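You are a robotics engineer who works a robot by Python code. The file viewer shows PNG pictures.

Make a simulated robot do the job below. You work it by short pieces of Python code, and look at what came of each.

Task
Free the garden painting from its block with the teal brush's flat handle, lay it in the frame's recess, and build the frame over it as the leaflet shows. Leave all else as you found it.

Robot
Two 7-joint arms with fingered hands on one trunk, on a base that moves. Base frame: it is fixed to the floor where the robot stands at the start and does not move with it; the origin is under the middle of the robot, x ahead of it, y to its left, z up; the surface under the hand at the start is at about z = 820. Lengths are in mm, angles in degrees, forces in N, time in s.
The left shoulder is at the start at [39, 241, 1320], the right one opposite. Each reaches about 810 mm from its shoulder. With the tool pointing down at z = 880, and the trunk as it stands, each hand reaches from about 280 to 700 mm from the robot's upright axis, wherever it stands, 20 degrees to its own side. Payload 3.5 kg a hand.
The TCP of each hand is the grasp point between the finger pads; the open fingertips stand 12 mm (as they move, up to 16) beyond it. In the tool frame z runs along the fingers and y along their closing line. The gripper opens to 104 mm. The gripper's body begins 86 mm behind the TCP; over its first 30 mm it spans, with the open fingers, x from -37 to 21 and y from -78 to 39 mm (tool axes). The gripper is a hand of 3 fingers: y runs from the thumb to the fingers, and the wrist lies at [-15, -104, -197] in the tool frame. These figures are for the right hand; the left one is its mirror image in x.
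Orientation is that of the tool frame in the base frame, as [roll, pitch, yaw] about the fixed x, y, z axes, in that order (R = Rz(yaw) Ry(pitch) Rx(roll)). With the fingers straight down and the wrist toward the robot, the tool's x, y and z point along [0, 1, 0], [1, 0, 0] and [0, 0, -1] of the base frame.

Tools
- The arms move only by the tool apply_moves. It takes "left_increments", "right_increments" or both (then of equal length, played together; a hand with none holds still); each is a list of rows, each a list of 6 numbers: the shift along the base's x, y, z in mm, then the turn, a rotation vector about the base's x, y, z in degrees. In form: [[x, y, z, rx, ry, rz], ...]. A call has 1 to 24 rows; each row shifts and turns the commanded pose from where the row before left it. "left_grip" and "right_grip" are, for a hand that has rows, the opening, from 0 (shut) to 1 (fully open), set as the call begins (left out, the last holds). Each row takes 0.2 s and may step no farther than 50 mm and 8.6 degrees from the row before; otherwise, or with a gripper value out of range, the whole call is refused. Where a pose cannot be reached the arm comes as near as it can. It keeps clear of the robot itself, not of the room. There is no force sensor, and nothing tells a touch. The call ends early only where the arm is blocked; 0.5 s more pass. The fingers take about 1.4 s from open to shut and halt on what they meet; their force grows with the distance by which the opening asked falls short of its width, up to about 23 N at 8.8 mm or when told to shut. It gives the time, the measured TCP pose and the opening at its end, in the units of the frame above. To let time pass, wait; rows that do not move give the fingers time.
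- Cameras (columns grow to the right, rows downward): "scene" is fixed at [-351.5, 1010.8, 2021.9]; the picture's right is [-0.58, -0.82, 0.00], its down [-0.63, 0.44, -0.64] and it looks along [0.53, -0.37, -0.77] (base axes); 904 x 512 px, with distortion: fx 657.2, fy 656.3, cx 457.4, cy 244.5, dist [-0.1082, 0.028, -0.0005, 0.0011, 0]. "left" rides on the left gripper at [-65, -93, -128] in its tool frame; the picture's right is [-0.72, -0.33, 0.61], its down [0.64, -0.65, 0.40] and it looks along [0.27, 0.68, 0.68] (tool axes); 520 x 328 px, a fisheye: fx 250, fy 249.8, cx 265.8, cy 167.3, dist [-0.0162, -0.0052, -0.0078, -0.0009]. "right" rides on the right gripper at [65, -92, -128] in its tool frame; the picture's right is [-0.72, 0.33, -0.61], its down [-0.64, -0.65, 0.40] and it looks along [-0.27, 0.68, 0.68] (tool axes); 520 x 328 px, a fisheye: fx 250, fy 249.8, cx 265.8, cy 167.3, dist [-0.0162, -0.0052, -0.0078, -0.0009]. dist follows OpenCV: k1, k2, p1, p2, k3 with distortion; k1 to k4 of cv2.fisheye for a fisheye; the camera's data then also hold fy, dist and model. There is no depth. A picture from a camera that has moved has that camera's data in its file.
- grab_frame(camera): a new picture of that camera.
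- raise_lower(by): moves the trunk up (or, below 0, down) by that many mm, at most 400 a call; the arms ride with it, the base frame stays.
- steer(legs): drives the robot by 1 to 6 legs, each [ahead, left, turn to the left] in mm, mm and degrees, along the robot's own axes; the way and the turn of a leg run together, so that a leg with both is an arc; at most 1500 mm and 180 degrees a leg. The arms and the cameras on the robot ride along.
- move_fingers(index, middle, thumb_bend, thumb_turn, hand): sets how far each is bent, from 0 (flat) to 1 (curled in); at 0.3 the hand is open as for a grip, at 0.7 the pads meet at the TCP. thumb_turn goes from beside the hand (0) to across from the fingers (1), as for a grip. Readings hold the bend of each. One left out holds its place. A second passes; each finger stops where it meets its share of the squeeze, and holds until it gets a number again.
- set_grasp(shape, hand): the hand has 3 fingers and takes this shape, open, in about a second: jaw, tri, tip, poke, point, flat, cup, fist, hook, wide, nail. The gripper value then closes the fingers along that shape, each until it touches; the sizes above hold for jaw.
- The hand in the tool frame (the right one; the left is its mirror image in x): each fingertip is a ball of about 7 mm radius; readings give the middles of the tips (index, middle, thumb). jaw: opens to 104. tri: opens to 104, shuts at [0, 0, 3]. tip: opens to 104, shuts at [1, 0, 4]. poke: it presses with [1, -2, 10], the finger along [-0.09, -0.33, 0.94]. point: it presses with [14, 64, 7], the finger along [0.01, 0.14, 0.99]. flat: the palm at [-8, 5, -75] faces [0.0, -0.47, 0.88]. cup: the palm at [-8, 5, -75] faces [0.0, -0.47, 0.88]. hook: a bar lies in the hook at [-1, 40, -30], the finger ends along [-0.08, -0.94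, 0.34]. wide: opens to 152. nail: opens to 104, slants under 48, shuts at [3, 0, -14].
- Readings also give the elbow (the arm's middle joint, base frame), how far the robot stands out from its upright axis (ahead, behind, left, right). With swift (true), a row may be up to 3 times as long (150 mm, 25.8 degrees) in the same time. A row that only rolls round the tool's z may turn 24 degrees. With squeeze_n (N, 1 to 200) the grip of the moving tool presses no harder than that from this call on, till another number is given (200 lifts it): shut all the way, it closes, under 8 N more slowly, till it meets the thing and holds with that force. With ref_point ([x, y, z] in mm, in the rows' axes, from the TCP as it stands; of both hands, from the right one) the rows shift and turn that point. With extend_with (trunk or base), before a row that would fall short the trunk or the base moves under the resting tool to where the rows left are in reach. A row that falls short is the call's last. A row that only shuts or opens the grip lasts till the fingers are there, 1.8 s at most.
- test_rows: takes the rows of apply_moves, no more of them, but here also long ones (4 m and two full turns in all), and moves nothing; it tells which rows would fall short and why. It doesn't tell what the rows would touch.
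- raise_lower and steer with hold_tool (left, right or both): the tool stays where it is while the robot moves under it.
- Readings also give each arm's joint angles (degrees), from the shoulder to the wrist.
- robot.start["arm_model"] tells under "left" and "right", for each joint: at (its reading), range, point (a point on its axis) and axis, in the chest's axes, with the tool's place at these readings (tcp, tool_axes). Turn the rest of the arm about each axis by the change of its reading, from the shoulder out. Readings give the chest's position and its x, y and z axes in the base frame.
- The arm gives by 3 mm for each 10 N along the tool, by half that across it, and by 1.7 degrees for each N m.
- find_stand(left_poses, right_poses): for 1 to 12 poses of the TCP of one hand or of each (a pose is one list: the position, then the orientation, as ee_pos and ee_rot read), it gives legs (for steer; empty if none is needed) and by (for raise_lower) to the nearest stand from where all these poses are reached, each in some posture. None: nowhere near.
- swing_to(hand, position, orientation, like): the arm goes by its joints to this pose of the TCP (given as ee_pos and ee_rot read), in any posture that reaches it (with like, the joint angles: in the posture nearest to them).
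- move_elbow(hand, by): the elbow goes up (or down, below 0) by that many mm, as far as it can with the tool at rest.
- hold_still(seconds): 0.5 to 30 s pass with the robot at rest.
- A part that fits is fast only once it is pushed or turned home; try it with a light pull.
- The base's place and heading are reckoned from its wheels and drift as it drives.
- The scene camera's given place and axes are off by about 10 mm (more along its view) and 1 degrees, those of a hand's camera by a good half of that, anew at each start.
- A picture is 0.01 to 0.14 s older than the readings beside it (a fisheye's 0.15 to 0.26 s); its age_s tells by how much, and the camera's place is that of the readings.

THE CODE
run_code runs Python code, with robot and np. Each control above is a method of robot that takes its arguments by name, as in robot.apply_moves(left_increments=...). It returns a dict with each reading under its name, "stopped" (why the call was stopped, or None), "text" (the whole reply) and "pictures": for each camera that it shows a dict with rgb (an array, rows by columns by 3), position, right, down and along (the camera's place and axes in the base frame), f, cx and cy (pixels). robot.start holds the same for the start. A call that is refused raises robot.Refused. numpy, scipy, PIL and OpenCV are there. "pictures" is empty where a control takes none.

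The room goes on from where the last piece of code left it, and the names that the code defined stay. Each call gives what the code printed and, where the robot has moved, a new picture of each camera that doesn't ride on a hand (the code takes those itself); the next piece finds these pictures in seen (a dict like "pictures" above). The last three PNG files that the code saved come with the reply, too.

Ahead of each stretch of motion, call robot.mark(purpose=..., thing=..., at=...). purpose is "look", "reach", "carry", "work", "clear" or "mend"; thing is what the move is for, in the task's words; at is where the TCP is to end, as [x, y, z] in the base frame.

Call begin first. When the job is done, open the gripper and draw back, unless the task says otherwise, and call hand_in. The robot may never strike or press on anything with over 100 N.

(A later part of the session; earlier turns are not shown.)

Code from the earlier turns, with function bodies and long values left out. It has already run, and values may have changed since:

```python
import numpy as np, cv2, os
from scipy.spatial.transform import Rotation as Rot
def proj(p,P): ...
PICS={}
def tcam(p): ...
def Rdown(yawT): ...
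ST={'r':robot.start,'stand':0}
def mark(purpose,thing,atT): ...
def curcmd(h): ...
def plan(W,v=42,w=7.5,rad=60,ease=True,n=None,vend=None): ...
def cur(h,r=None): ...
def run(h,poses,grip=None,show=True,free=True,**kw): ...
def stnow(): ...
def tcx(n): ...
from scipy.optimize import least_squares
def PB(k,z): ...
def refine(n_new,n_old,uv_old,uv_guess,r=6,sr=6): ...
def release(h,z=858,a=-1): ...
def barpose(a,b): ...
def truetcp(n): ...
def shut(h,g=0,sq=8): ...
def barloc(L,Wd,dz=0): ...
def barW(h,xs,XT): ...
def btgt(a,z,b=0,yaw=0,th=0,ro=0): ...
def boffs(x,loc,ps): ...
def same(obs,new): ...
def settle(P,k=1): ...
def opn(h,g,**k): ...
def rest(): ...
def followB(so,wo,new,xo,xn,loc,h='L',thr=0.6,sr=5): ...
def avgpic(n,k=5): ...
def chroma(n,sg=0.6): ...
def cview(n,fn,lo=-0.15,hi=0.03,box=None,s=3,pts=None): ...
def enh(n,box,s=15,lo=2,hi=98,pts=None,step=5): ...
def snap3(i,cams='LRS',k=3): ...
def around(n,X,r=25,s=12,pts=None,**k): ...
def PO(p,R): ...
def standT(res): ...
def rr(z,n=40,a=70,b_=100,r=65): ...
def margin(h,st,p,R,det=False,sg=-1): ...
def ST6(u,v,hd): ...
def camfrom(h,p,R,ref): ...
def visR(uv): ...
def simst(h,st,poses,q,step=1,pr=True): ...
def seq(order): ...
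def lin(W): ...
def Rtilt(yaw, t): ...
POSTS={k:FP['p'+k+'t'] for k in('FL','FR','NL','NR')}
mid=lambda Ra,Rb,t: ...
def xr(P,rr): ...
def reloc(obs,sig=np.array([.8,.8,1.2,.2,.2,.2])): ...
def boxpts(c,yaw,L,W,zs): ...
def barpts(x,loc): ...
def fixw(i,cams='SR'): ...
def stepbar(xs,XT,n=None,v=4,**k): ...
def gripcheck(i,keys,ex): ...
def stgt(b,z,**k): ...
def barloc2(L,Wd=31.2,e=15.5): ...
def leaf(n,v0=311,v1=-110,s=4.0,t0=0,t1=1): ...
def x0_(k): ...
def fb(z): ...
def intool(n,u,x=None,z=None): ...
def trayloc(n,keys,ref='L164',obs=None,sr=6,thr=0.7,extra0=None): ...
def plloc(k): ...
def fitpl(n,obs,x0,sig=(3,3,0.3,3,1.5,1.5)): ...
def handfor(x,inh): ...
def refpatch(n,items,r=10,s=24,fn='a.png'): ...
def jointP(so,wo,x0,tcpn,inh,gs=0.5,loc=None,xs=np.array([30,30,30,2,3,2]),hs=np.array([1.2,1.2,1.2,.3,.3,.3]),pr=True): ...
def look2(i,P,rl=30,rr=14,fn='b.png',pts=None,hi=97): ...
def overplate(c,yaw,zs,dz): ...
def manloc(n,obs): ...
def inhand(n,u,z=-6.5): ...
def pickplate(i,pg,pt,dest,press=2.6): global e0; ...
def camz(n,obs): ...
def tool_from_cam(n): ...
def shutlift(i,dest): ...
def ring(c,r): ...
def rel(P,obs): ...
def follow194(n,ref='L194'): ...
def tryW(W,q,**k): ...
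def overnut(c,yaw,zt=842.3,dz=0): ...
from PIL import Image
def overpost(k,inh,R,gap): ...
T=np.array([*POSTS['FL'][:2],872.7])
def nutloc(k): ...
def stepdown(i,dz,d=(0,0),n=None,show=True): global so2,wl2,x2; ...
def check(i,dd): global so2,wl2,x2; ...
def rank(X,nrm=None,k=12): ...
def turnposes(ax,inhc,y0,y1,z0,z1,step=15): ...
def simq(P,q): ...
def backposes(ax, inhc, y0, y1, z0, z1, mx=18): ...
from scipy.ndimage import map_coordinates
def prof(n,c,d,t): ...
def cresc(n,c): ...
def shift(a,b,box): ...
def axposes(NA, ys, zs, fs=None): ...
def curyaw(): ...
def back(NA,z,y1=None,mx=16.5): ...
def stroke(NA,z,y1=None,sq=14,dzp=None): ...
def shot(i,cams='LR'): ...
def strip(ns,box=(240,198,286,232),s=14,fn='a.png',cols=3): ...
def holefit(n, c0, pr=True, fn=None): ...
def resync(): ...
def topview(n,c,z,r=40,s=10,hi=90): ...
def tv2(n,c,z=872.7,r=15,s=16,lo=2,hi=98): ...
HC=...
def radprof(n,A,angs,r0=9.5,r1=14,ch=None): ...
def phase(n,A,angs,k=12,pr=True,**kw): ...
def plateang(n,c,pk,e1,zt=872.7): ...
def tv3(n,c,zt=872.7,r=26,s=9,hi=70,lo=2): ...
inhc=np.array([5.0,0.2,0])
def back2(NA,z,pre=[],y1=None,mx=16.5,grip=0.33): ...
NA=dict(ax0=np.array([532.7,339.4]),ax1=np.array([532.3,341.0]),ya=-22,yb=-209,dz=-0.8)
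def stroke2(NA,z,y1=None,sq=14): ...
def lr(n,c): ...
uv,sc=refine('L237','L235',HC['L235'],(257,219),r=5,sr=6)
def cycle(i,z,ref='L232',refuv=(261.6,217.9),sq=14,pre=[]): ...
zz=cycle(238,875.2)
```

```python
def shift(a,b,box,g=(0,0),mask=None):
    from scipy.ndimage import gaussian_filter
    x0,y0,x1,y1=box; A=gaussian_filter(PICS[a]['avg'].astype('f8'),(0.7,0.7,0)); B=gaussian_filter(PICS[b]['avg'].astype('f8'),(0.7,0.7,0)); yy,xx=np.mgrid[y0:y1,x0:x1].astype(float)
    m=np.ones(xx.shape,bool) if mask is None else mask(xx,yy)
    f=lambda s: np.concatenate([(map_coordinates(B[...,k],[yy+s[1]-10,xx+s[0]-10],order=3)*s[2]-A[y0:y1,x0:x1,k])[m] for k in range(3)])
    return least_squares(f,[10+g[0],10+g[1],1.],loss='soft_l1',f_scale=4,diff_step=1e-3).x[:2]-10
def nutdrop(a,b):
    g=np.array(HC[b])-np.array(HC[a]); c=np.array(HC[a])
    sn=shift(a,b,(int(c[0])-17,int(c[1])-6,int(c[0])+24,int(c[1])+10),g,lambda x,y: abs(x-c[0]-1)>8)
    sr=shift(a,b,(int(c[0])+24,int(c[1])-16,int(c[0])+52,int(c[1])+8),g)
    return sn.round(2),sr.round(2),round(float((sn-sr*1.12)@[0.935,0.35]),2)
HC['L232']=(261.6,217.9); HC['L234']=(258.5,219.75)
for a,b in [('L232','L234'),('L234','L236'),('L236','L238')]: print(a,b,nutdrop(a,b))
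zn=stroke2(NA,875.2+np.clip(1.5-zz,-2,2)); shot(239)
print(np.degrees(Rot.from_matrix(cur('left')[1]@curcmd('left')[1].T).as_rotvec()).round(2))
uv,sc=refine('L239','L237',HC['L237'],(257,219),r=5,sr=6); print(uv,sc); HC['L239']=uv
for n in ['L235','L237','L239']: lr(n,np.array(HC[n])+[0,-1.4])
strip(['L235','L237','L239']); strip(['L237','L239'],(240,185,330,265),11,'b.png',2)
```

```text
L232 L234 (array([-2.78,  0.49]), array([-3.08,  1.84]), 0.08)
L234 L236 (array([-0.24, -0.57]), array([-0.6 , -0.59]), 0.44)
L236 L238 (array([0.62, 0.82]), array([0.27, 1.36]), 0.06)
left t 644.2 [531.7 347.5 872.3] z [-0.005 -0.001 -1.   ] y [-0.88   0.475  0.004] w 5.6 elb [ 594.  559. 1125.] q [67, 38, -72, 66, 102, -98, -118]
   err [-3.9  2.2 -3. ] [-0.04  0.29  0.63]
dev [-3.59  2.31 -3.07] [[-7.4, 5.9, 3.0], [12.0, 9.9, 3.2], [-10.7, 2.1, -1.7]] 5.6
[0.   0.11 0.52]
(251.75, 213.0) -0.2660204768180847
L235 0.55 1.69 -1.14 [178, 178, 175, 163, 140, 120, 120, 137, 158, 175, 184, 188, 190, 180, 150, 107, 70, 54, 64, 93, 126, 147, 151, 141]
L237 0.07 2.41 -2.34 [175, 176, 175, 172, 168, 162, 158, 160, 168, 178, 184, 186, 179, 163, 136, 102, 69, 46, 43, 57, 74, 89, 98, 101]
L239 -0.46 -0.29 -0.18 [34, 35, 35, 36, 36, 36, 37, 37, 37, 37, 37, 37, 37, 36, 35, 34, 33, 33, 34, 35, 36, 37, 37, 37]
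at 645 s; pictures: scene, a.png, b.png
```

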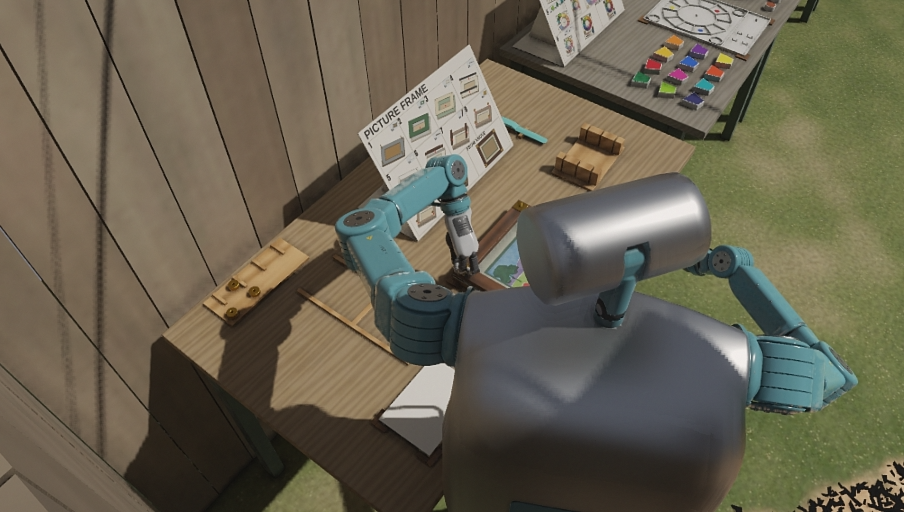

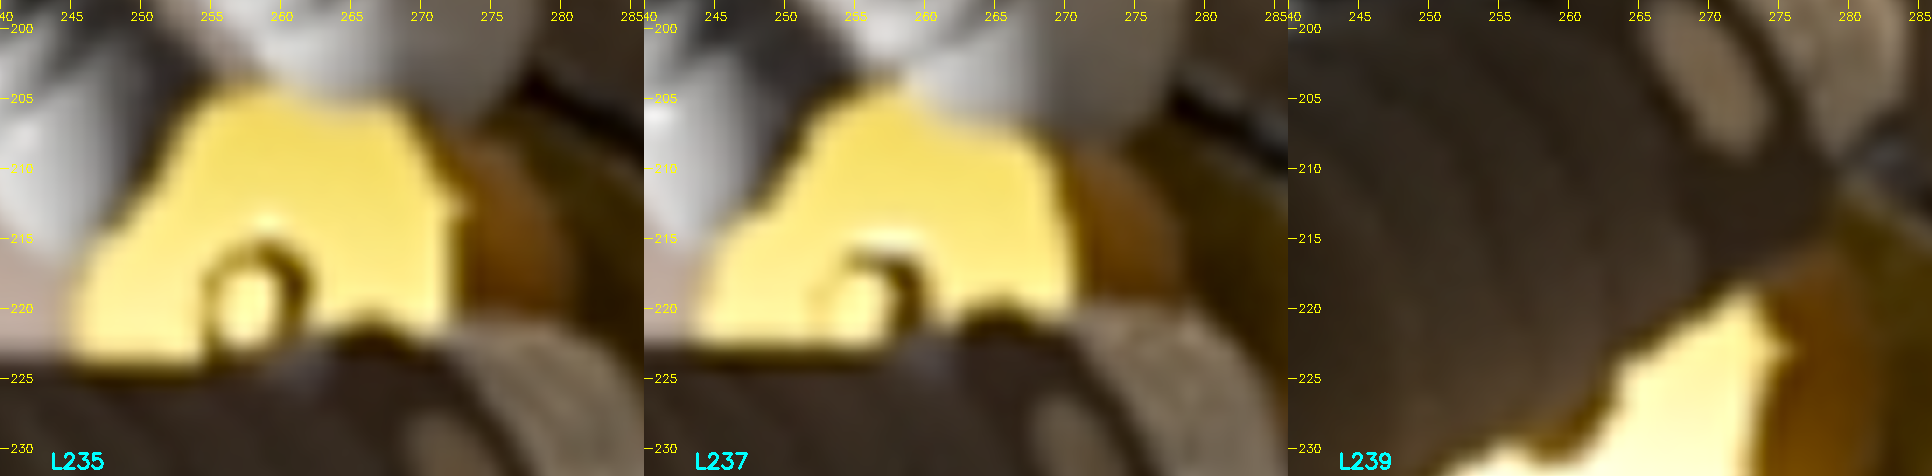

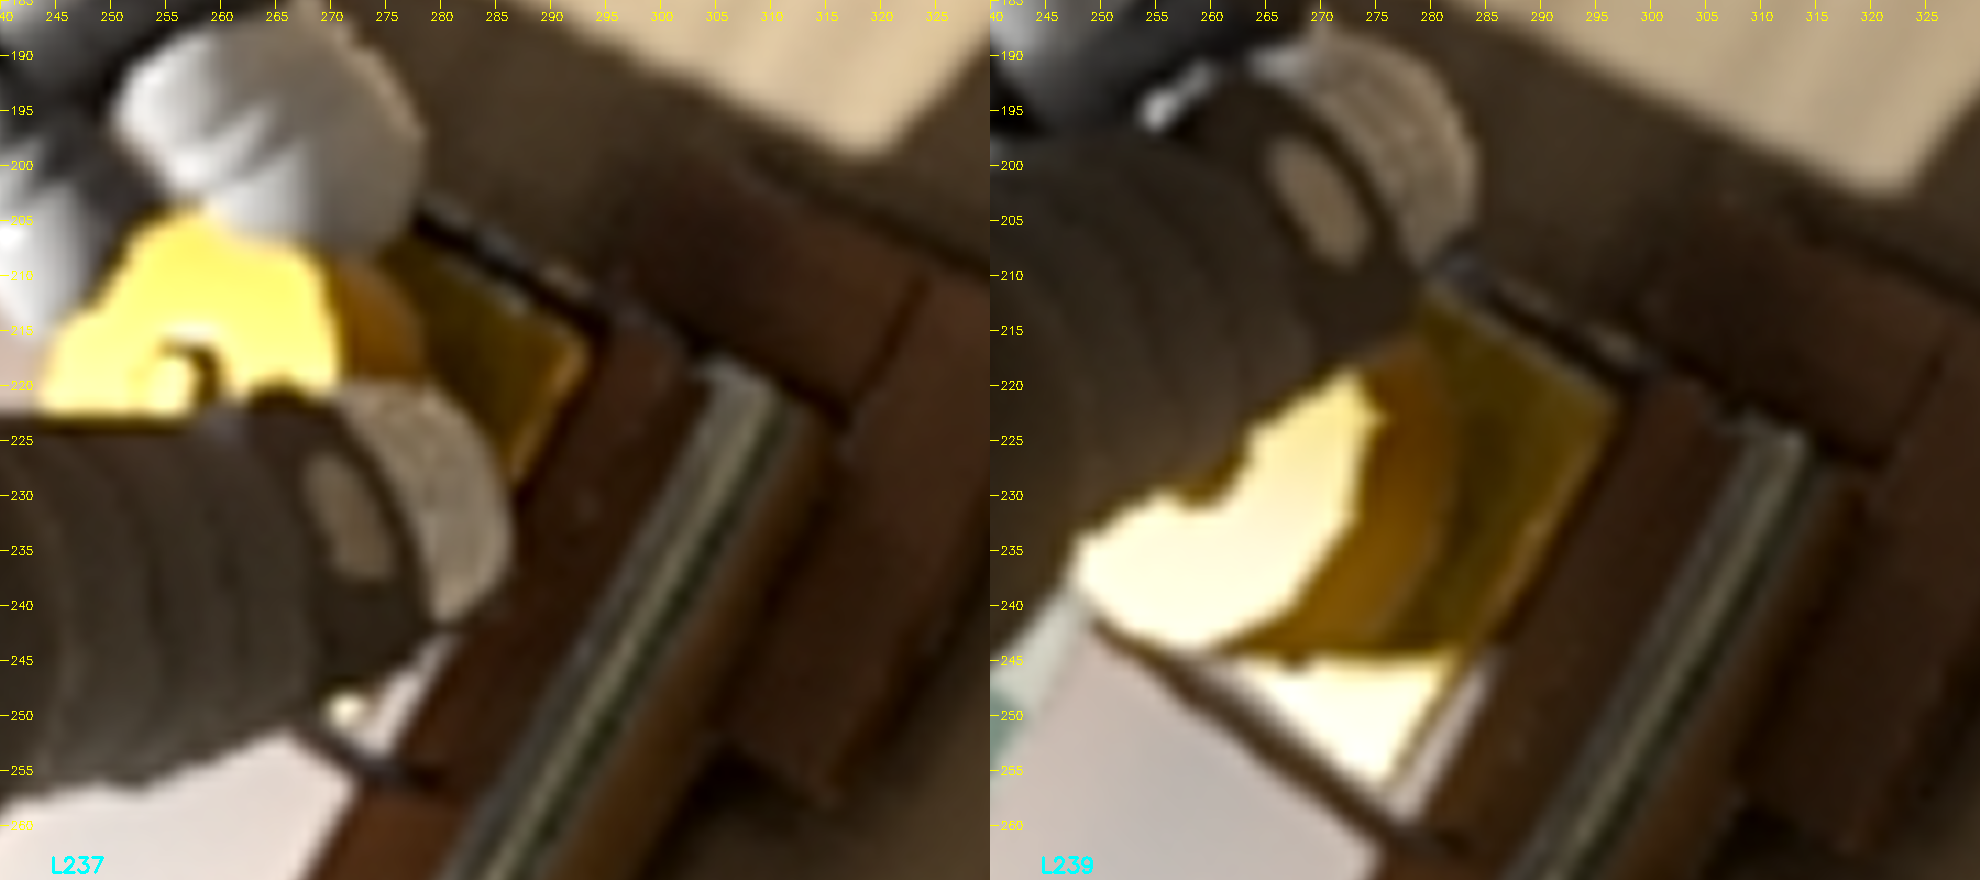

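```python
pc,Rc=curcmd('left')
BIAS=np.array([0.2,-1.8,-1.3]); NA['dz']=0.0
pe,Re=axposes(NA,[-80],[873.3])[0]; pe=pe-BIAS; print(pe)
c=np.r_[NA['ax0']-BIAS[:2],pc[2]+9]
ys=[-204,-196,-182,-166,-150,-134,-118,-104,-96,-88,-82,-80]
ps=[(pc+[0,0,9]+c)/2,c,c,c,c,c,c,c,c+[0,0,-2],(c+pe)/2,pe+[0,0,1.5],pe]
P=[(pc+[0,0,4],Rc),(pc+[0,0,9],Rc)]+[(p,Rdown(y)) for p,y in zip(ps,ys)]
mark('reach','nut',pe)
run('left',P,grip=0.35,free=False); shot(240)
strip(['L240'],(235,180,325,260),11,'a.png',1); strip(['R234','R238','R240'],(46,182,72,208),25,'b.png',3)
```

```text
[527.41716743 341.02497735 874.6       ]
left t 647.9 [527.7 338.4 872.5] z [-0.001  0.001 -1.   ] y [ 0.183 -0.983 -0.002] w 37.1 elb [ 627.  700. 1122.] q [44, 62, -64, 118, 34, -55, 48]
   err [ 0.3 -2.6 -2.1] [0.08 0.08 0.56]
dev [ 0.26 -2.6  -2.11] [[-6.3, 26.2, 4.3], [10.6, 26.6, 3.0], [0.7, -26.0, 3.2]] 37.1
at 648 s; pictures: scene, a.png, b.png
```

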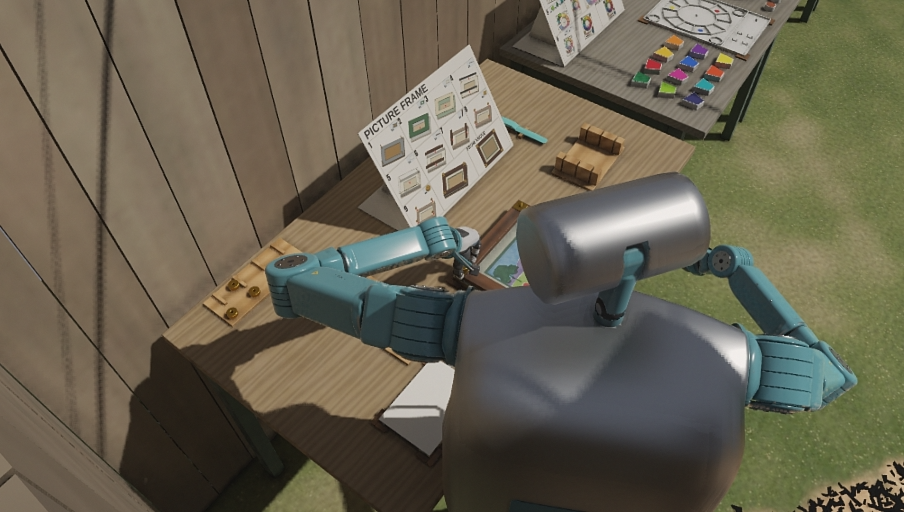

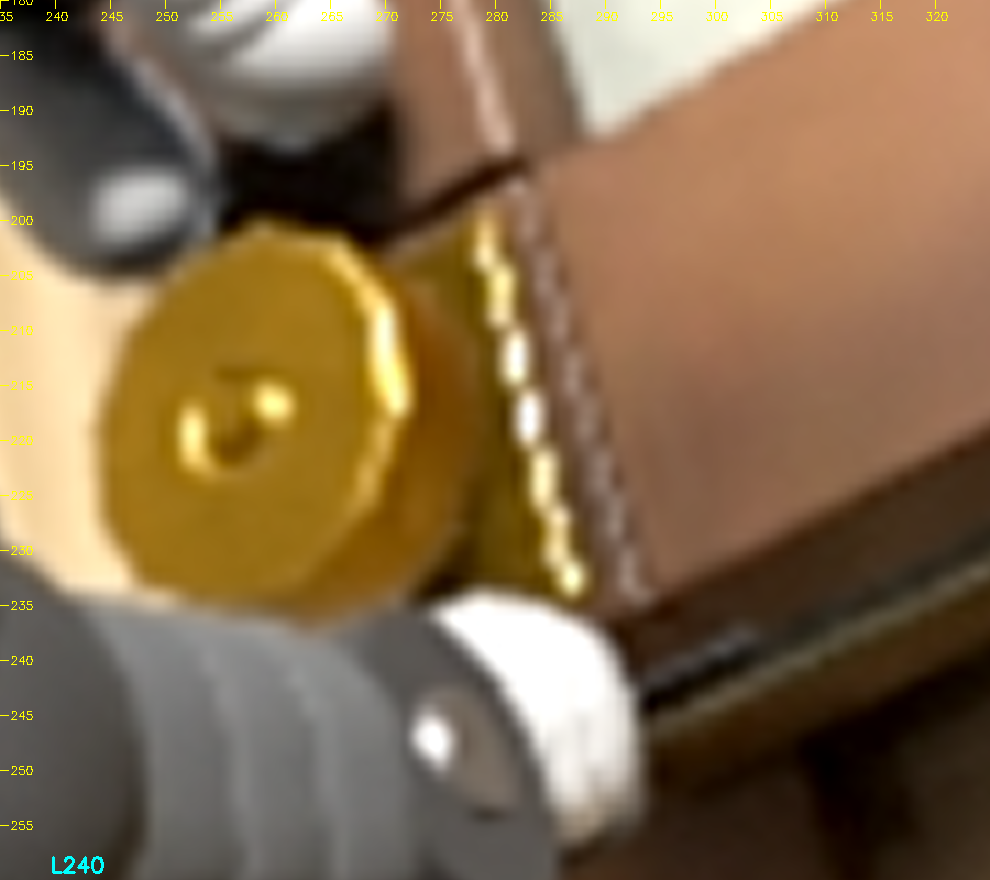

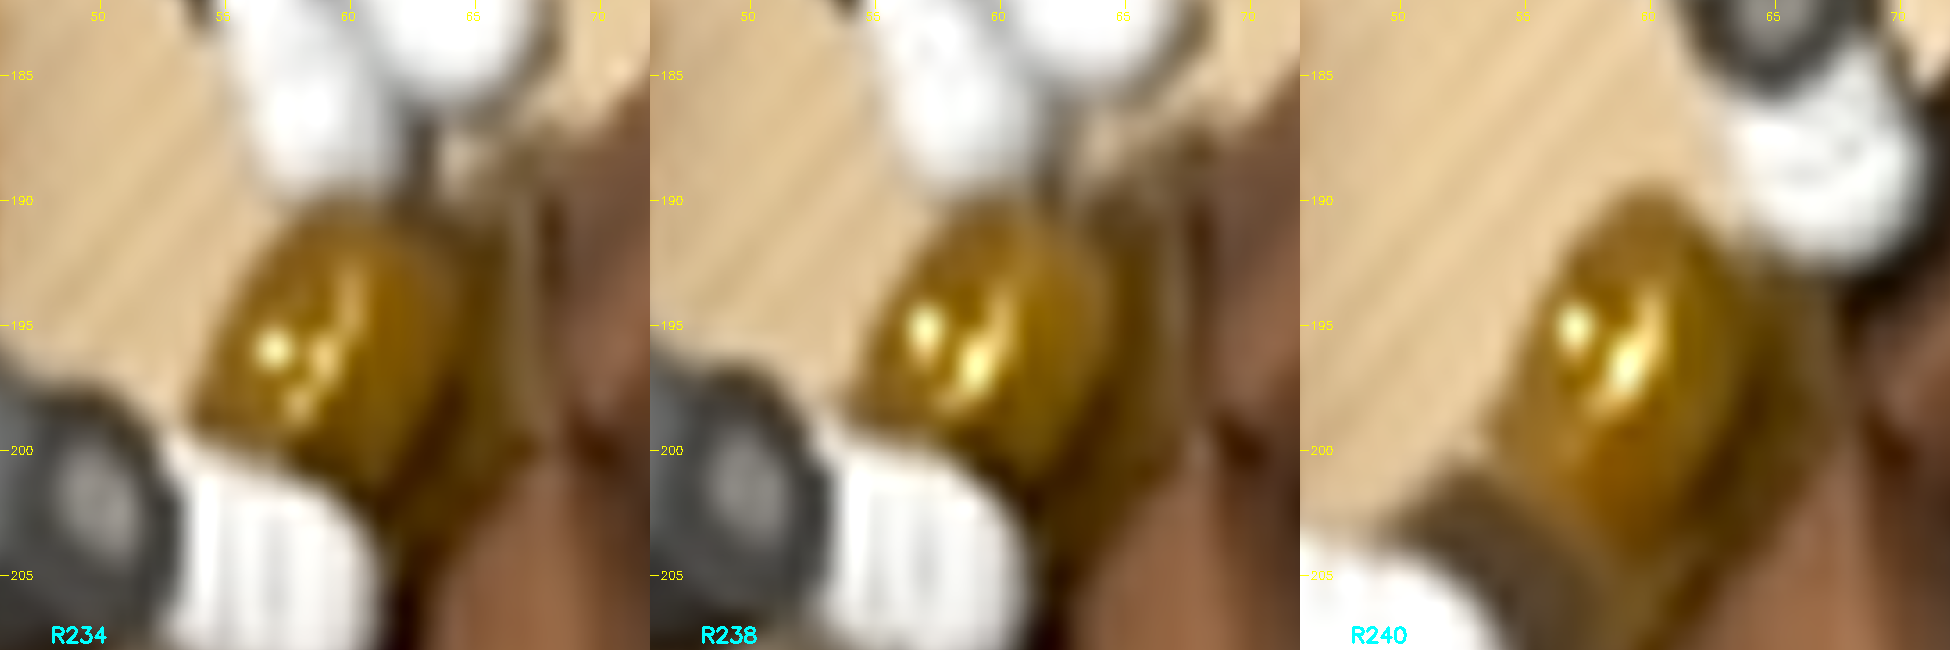

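```python
HC['L240']=(256.9,218.3)
for z in(-2,-1,0): print(inhand('L240',HC['L240'],z).round(1))
mark('work','nut',curcmd('left')[0])
r=shut('left',0,200); shot(241)
pc,Rc=curcmd('left'); ih=np.array([5.0,0,0]); a0=pc+Rc@ih
run('left',turnposes(a0,ih,-80,-125,pc[2],pc[2],7.5),free=False); shot(242)
print(np.degrees(Rot.from_matrix(cur('left')[1]@curcmd('left')[1].T).as_rotvec()).round(2))
strip(['L240','L241','L242'],(238,195,294,240),11,'a.png',3); strip(['R240','R241','R242'],(46,182,72,208),25,'b.png',3)
```

```text
[ 3.9 -1.  -2. ]
[ 4.5 -0.3 -1. ]
[ 5.1  0.4 -0. ]
left t 649.9 [527.2 338.6 872.4] z [-0.002  0.003 -1.   ] y [ 0.181 -0.984 -0.003] w 16.0 elb [ 626.  699. 1117.] q [44, 62, -64, 118, 34, -55, 48]
  tips [[-6.2, 11.2, 4.4], [10.8, 18.2, 3.3], [0.5, -14.4, 2.8]]
dev [ 0.04 -2.13 -2.29] [[-7.1, 10.9, 2.7], [11.2, 16.7, 4.3], [-1.7, -13.8, 2.7]] 14.3
left t 652.1 [525.  341.7 872.7] z [-0.003 -0.002 -1.   ] y [-0.57  -0.822  0.003] w 8.1 elb [ 635.  684. 1146.] q [56, 63, -73, 102, 88, -42, -32]
   err [-3.2 -3.1 -1.9] [-0.1   0.18  0.26]
dev [-5.44 -2.83 -1.13] [[-1.7, 6.3, 1.4], [11.1, 12.0, 4.0], [-7.2, 2.8, -2.7]] 6.2
[-0.14  0.32  0.12]
at 653 s; pictures: scene, a.png, b.png
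```

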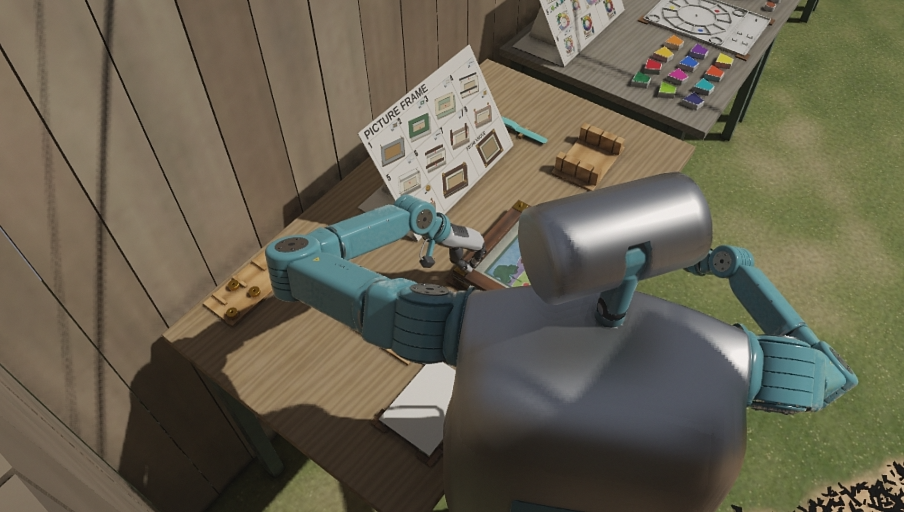

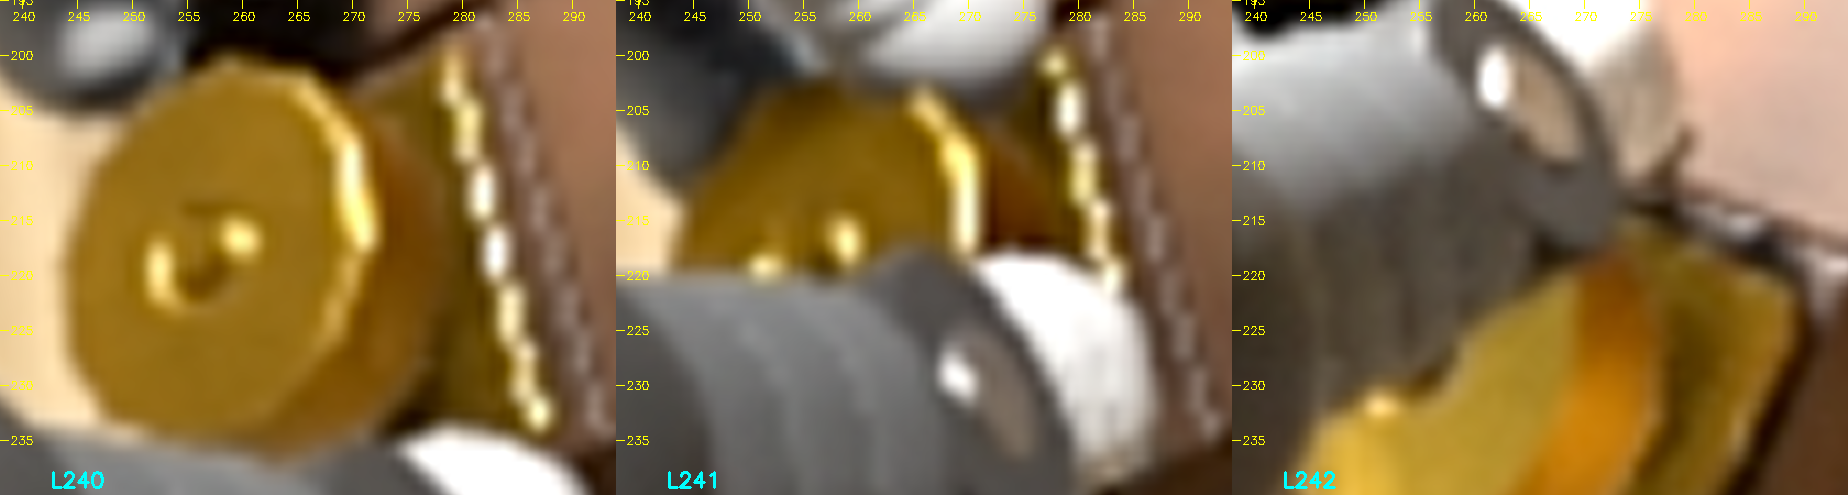

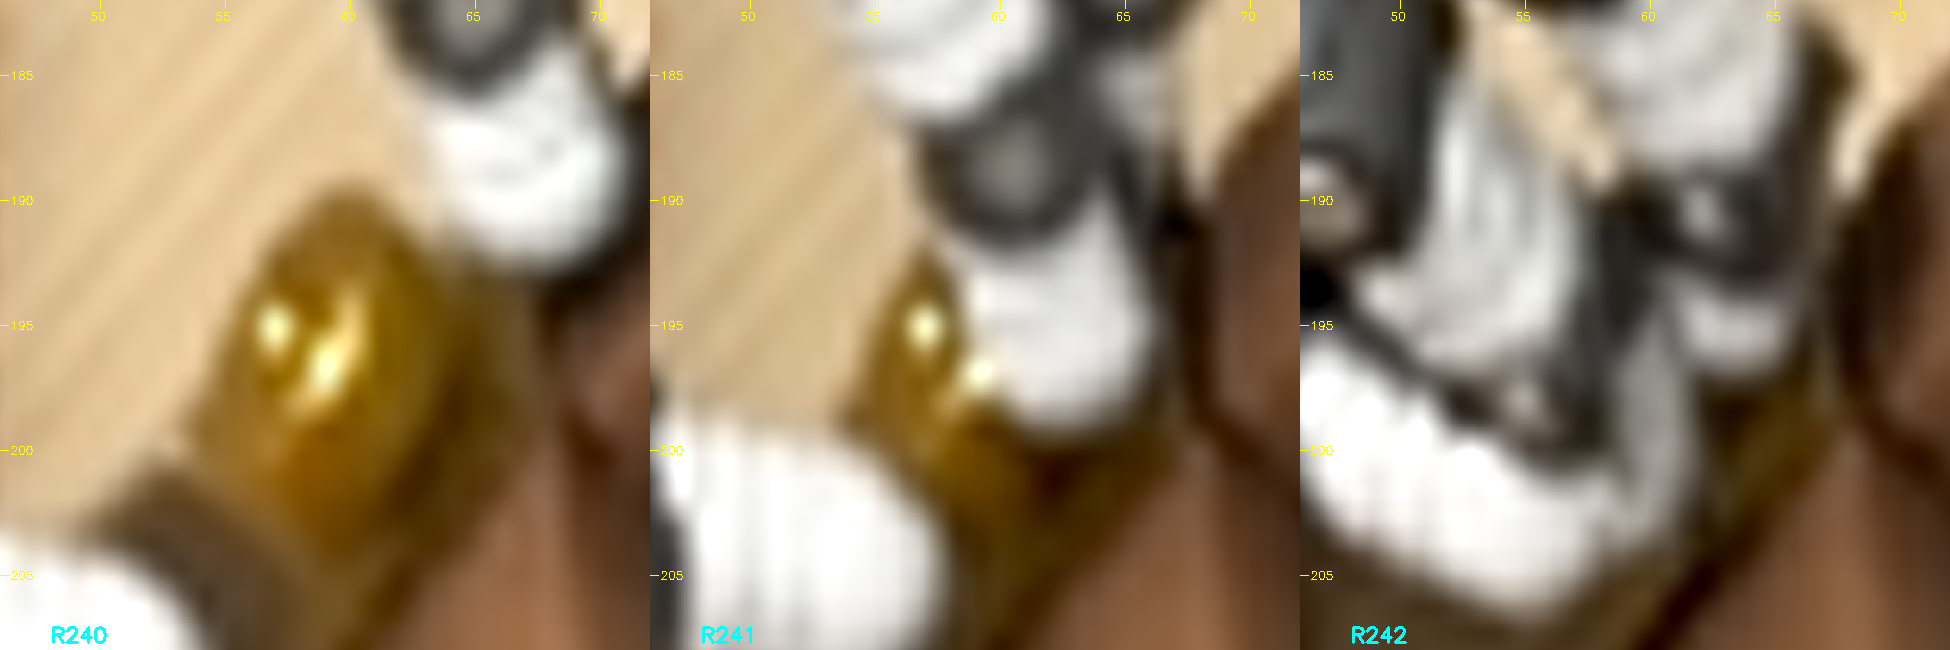

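```python
pc,Rc=curcmd('left')
mark('clear','nut',pc+[0,0,28])
P=[(pc+[0,0,4],Rc),(pc+[0,0,10],Rdown(-122))]+[(pc+[0,0,z],Rdown(y)) for z,y in [(15,-114),(19,-106),(22,-98),(25,-90),(27,-83),(28,-80)]]
run('left',P,grip=0.36,free=False); shot(243)
uv=proj(tcx('L243'),T)[0]; print(uv)
a=enh('L240',(232,193,288,243),s=16); b=enh('L243',(int(uv[0])-24,int(uv[1])-25,int(uv[0])+32,int(uv[1])+25),s=16); Image.fromarray(np.hstack([a,b])).save('a.png')
strip(['R238','R240','R243'],(46,182,72,208),25,'b.png',3)
```

```text
left t 654.7 [528.4 342.1 901. ] z [-0.003  0.001 -1.   ] y [ 0.177 -0.984 -0.001] w 39.5 elb [ 636.  703. 1147.] q [52, 66, -68, 122, 38, -56, 49]
   err [ 0.1 -2.6 -1.6] [0.04 0.18 0.21]
dev [ 0.27 -2.59 -1.79] [[-6.5, 25.1, 3.7], [11.1, 26.6, 3.6], [0.3, -26.1, 3.7]] 39.5
[282.10611893 222.30532845]
at 655 s; pictures: scene, a.png, b.png
```

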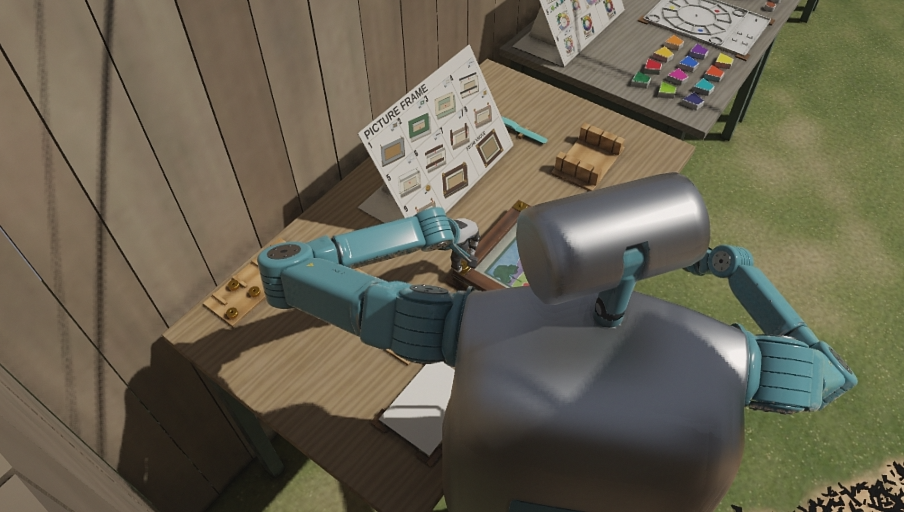

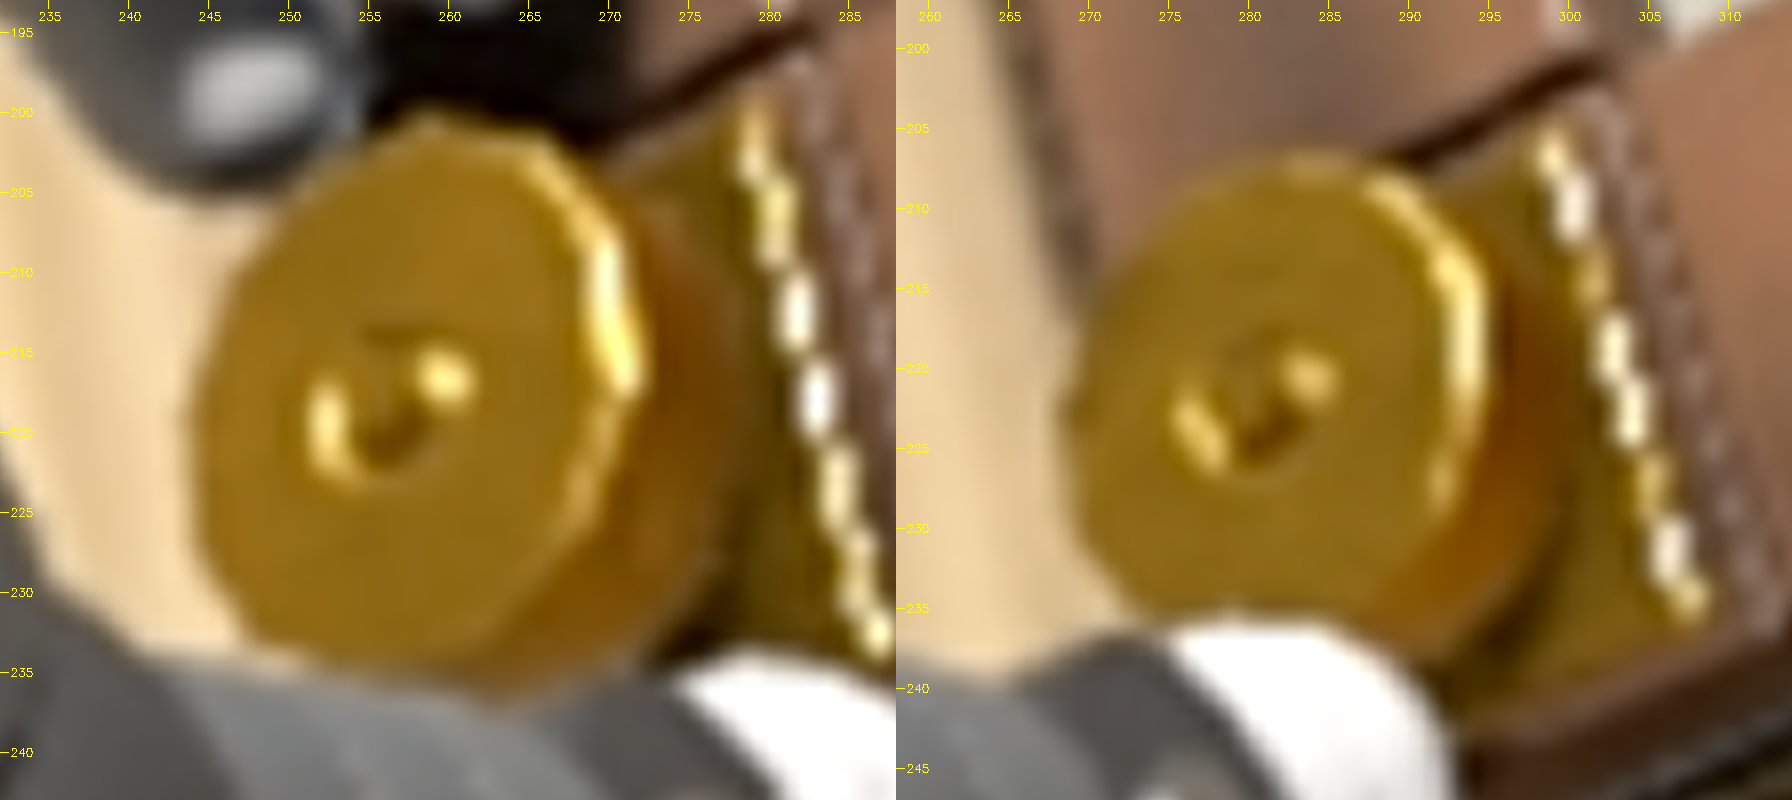

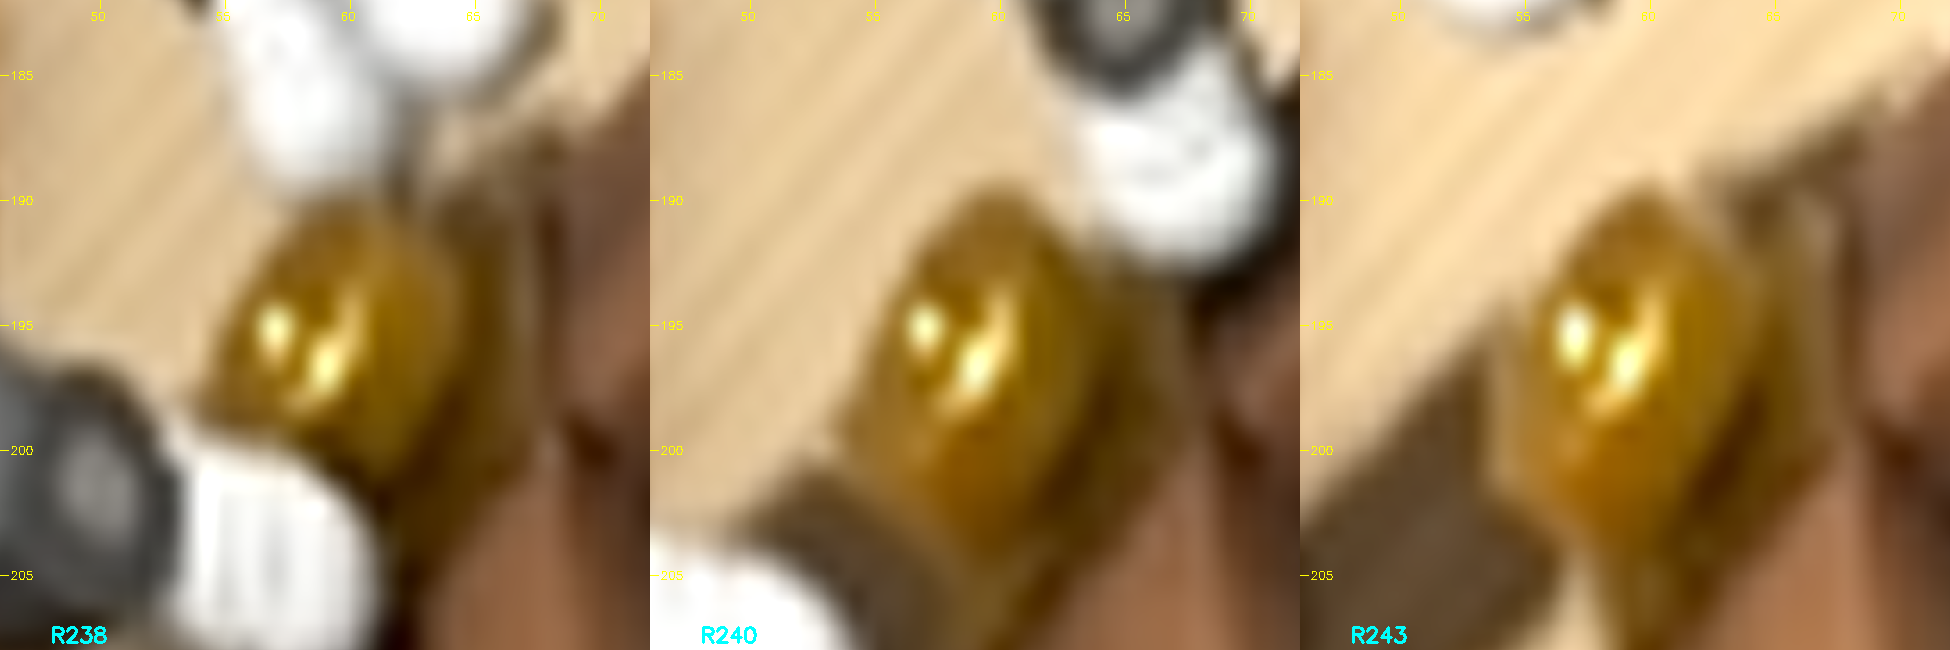

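```python
q=ST['r']['left_joint angles']; print(q, ST['r']['right_joint angles'])
print(cur('right'), tcam('R243')['position'])
qref=[28,57,-39,117,45,-59,21]
for k in ['FR','NR','NL']:
    a=np.array(POSTS[k][:2]); 
    p1=np.r_[a,900]; 
    P=plan([(np.array([528,340,900.]),Rdown(-90)),(p1,Rdown(-90)),(np.r_[a,875],Rdown(-90))],v=34,w=6.5,rad=10)
    q0,m=simst('left',stnow(),P,qref,pr=False); print(k,q0.round(),m)
    simst('left',stnow(),turnposes(a,inhc,-90,-250,875,875,10),q0,step=2)
    print()
    simst('left',stnow(),turnposes(a,inhc,-90,20,875,875,10),q0,step=2)
```

```text
[51.8, 65.5, -68.5, 121.9, 38.2, -55.7, 48.9] [34.7, 38.4, -42.1, 89.8, 77.0, -42.4, 38.5]
(array([229.68797268, 125.10536186, 888.20844743]), array([[ 0.5974884 ,  0.48018204,  0.64220933],
       [ 0.14413065, -0.85214835,  0.50306018],
       [ 0.78881809, -0.20801057, -0.5783577 ]])) [ 142.88959454  149.26284213 1028.16890327]
FR [ 62.  14. -47.  50.  47. -53.  -4.] [ 28.  53.  50. 230. -13.  -0.]
   [526. 101. 875.] [64, 14, -47, 45, 57, -54, -20] sw 48 td 231 e 0.1 elb [ 509.  476. 1098.] wr [ 559.  202. 1072.]
   [527. 103. 875.] [75, 4, -41, 11, 75, -58, -65] sw 121 td 219 e 1.2 elb [ 475.  429. 1153.] wr [ 591.  187. 1072.]
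   [528. 104. 875.] [78, 1, -46, 3, 83, -68, -88] sw -134 td 215 e 33.8 elb [ 465.  420. 1168.] wr [ 595.  190. 1075.]
   [530. 105. 875.] [79, 1, -50, 3, 85, -78, -104] sw -130 td 215 e 61.7 elb [ 464.  418. 1172.] wr [ 595.  187. 1083.]
   [531. 105. 875.] [81, 1, -54, 3, 83, -88, -119] sw -127 td 213 e 86.2 elb [ 460.  415. 1178.] wr [ 590.  181. 1096.]
   [533. 105. 875.] [82, -1, -58, 3, 79, -95, -134] sw -123 td 210 e 106.7 elb [ 453.  411. 1184.] wr [ 578.  172. 1111.]
   [535. 104. 875.] [83, -3, -63, 3, 74, -101, -150] sw -118 td 204 e 121.8 elb [ 442.  406. 1189.] wr [ 560.  161. 1123.]
   [536. 102. 875.] [84, -5, -69, 3, 68, -104, -168] sw -112 td 197 e 129.4 elb [ 427.  401. 1191.] wr [ 534.  150. 1130.]
   [536. 102. 875.] [84, -7, -73, 3, 67, -105, -171] sw -108 td 193 e 133.2 elb [ 420.  400. 1191.] wr [ 521.  145. 1132.]

   [526.  99. 875.] [61, 14, -49, 55, 37, -55, 13] sw 49 td 227 e 0.1 elb [ 508.  484. 1085.] wr [ 523.  205. 1072.]
   [527.  98. 875.] [60, 11, -49, 56, 21, -63, 40] sw 47 td 216 e 0.1 elb [ 491.  476. 1081.] wr [ 488.  196. 1072.]
   [528.  96. 875.] [62, 4, -49, 49, 10, -71, 60] sw 45 td 202 e 0.1 elb [ 464.  455. 1088.] wr [ 457.  175. 1072.]
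   [529.  95. 875.] [69, -6, -48, 28, 3, -74, 78] sw 43 td 185 e 0.1 elb [ 421.  420. 1122.] wr [ 436.  145. 1072.]
   [531.  95. 875.] [71, -11, -45, 20, -1, -81, 94] sw 40 td 178 e 22.9 elb [ 401.  410. 1138.] wr [ 423.  138. 1076.]
   [533.  95. 875.] [71, -11, -41, 20, -4, -92, 109] sw 36 td 177 e 51.4 elb [ 398.  408. 1140.] wr [ 421.  136. 1082.]
NR [ 55.   3. -55.  68.  26. -64.  25.] [ 26.  63.  68. 182.  -9.  -0.]
   [338. 102. 875.] [56, 4, -55, 67, 34, -60, 13] sw 47 td 188 e 0.0 elb [ 453.  469. 1061.] wr [ 371.  202. 1072.]
   [339. 103. 875.] [60, 5, -56, 59, 54, -58, -17] sw 49 td 197 e 0.1 elb [ 461.  460. 1077.] wr [ 404.  186. 1072.]
   [340. 104. 875.] [65, 0, -54, 43, 72, -62, -50] sw 49 td 194 e 0.2 elb [ 445.  438. 1102.] wr [ 430.  160. 1072.]
   [342. 105. 875.] [72, -8, -52, 20, 81, -71, -81] sw 48 td 184 e 12.9 elb [ 412.  412. 1138.] wr [ 440.  141. 1073.]
   [343. 106. 875.] [73, -8, -54, 20, 81, -81, -97] sw 50 td 183 e 41.9 elb [ 410.  410. 1141.] wr [ 435.  139. 1078.]
   [345. 105. 875.] [74, -9, -56, 20, 79, -91, -112] sw 52 td 182 e 66.6 elb [ 405.  407. 1147.] wr [ 425.  134. 1088.]
   [347. 104. 875.] [76, -11, -59, 20, 75, -99, -127] sw 54 td 179 e 86.8 elb [ 398.  404. 1154.] wr [ 409.  129. 1099.]
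   [348. 103. 875.] [77, -13, -63, 20, 69, -105, -144] sw 59 td 174 e 101.0 elb [ 387.  400. 1160.] wr [ 386.  125. 1109.]
   [348. 102. 875.] [78, -14, -66, 20, 67, -107, -152] sw 61 td 171 e 105.3 elb [ 380.  399. 1163.] wr [ 372.  123. 1113.]

   [338. 100. 875.] [54, 0, -55, 68, 17, -68, 37] sw 43 td 172 e 0.0 elb [ 432.  467. 1053.] wr [ 335.  205. 1072.]
   [339.  98. 875.] [54, -6, -54, 63, 4, -77, 56] sw 40 td 154 e 0.0 elb [ 402.  456. 1055.] wr [ 300.  196. 1072.]
   [340.  97. 875.] [57, -14, -52, 52, -4, -84, 73] sw 36 td 140 e 0.1 elb [ 366.  438. 1072.] wr [ 270.  176. 1072.]
   [341.  96. 875.] [73, -22, -82, 26, 29, -83, 100] sw 73 td 144 e 0.2 elb [ 332.  404. 1140.] wr [ 248.  146. 1072.]
   [343.  96. 875.] [76, -22, -90, 26, 41, -88, 117] sw 82 td 146 e 23.8 elb [ 333.  401. 1149.] wr [ 251.  143. 1078.]
   [345.  96. 875.] [77, -22, -90, 24, 48, -93, 132] sw 83 td 147 e 45.7 elb [ 334.  400. 1154.] wr [ 261.  138. 1086.]
NL [ 27.  33. -55. 130.  15. -82.  40.] [ 12.  62. 121. 130.  -5.  -0.]
   [339. 340. 875.] [29, 36, -56, 129, 22, -76, 32] sw 52 td 143 e 0.0 elb [ 542.  653. 1010.] wr [ 372.  440. 1072.]
   [340. 341. 875.] [36, 41, -58, 125, 41, -65, 12] sw 60 td 176 e 0.0 elb [ 570.  648. 1037.] wr [ 405.  424. 1072.]
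   [341. 342. 875.] [43, 43, -62, 119, 61, -60, -14] sw 66 td 209 e 0.0 elb [ 585.  631. 1059.] wr [ 430.  398. 1072.]
   [342. 343. 875.] [49, 41, -65, 110, 78, -64, -40] sw 68 td 232 e 0.0 elb [ 586.  607. 1071.] wr [ 446.  365. 1072.]
   [344. 344. 875.] [54, 36, -67, 102, 90, -73, -62] sw 68 td 250 e 0.0 elb [ 578.  577. 1077.] wr [ 448.  329. 1072.]
   [346. 343. 875.] [59, 30, -70, 93, 95, -84, -80] sw 69 td 250 e 0.0 elb [ 563.  544. 1083.] wr [ 439.  293. 1072.]
   [347. 342. 875.] [63, 24, -74, 86, 97, -94, -97] sw 70 td 247 e 0.0 elb [ 543.  513. 1090.] wr [ 418.  264. 1072.]
   [348. 341. 875.] [66, 18, -78, 81, 96, -103, -113] sw 72 td 240 e 0.0 elb [ 523.  487. 1098.] wr [ 387.  243. 1072.]
   [349. 340. 875.] [67, 16, -80, 79, 94, -107, -120] sw 74 td 234 e 0.0 elb [ 513.  476. 1103.] wr [ 370.  237. 1072.]

   [339. 338. 875.] [25, 28, -55, 130, 6, -89, 48] sw 43 td 116 e 0.0 elb [506. 647. 985.] wr [ 335.  443. 1072.]
   [339. 336. 875.] [23, 20, -56, 127, -7, -102, 60] sw 34 td 91 e 0.0 elb [465. 634. 966.] wr [ 300.  434. 1072.]
   [340. 335. 875.] [22, 11, -55, 122, -18, -113, 71] sw 27 td 83 e 0.0 elb [425. 616. 956.] wr [ 270.  414. 1072.]
   [342. 334. 875.] [11, -6, -43, 114, -42, -114, 67] sw 3 td 25 e 0.0 elb [322. 622. 946.] wr [ 249.  384. 1072.]
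   [344. 334. 875.] [8, -20, -34, 106, -58, -114, 74] sw -12 td -38 e 0.0 elb [259. 606. 963.] wr [ 239.  349. 1072.]
   [345. 334. 875.] [7, -22, -31, 103, -60, -114, 89] sw -16 td -48 e 27.7 elb [249. 605. 967.] wr [ 245.  341. 1059.]
at 655 s; pictures: none, as the robot has not moved
```

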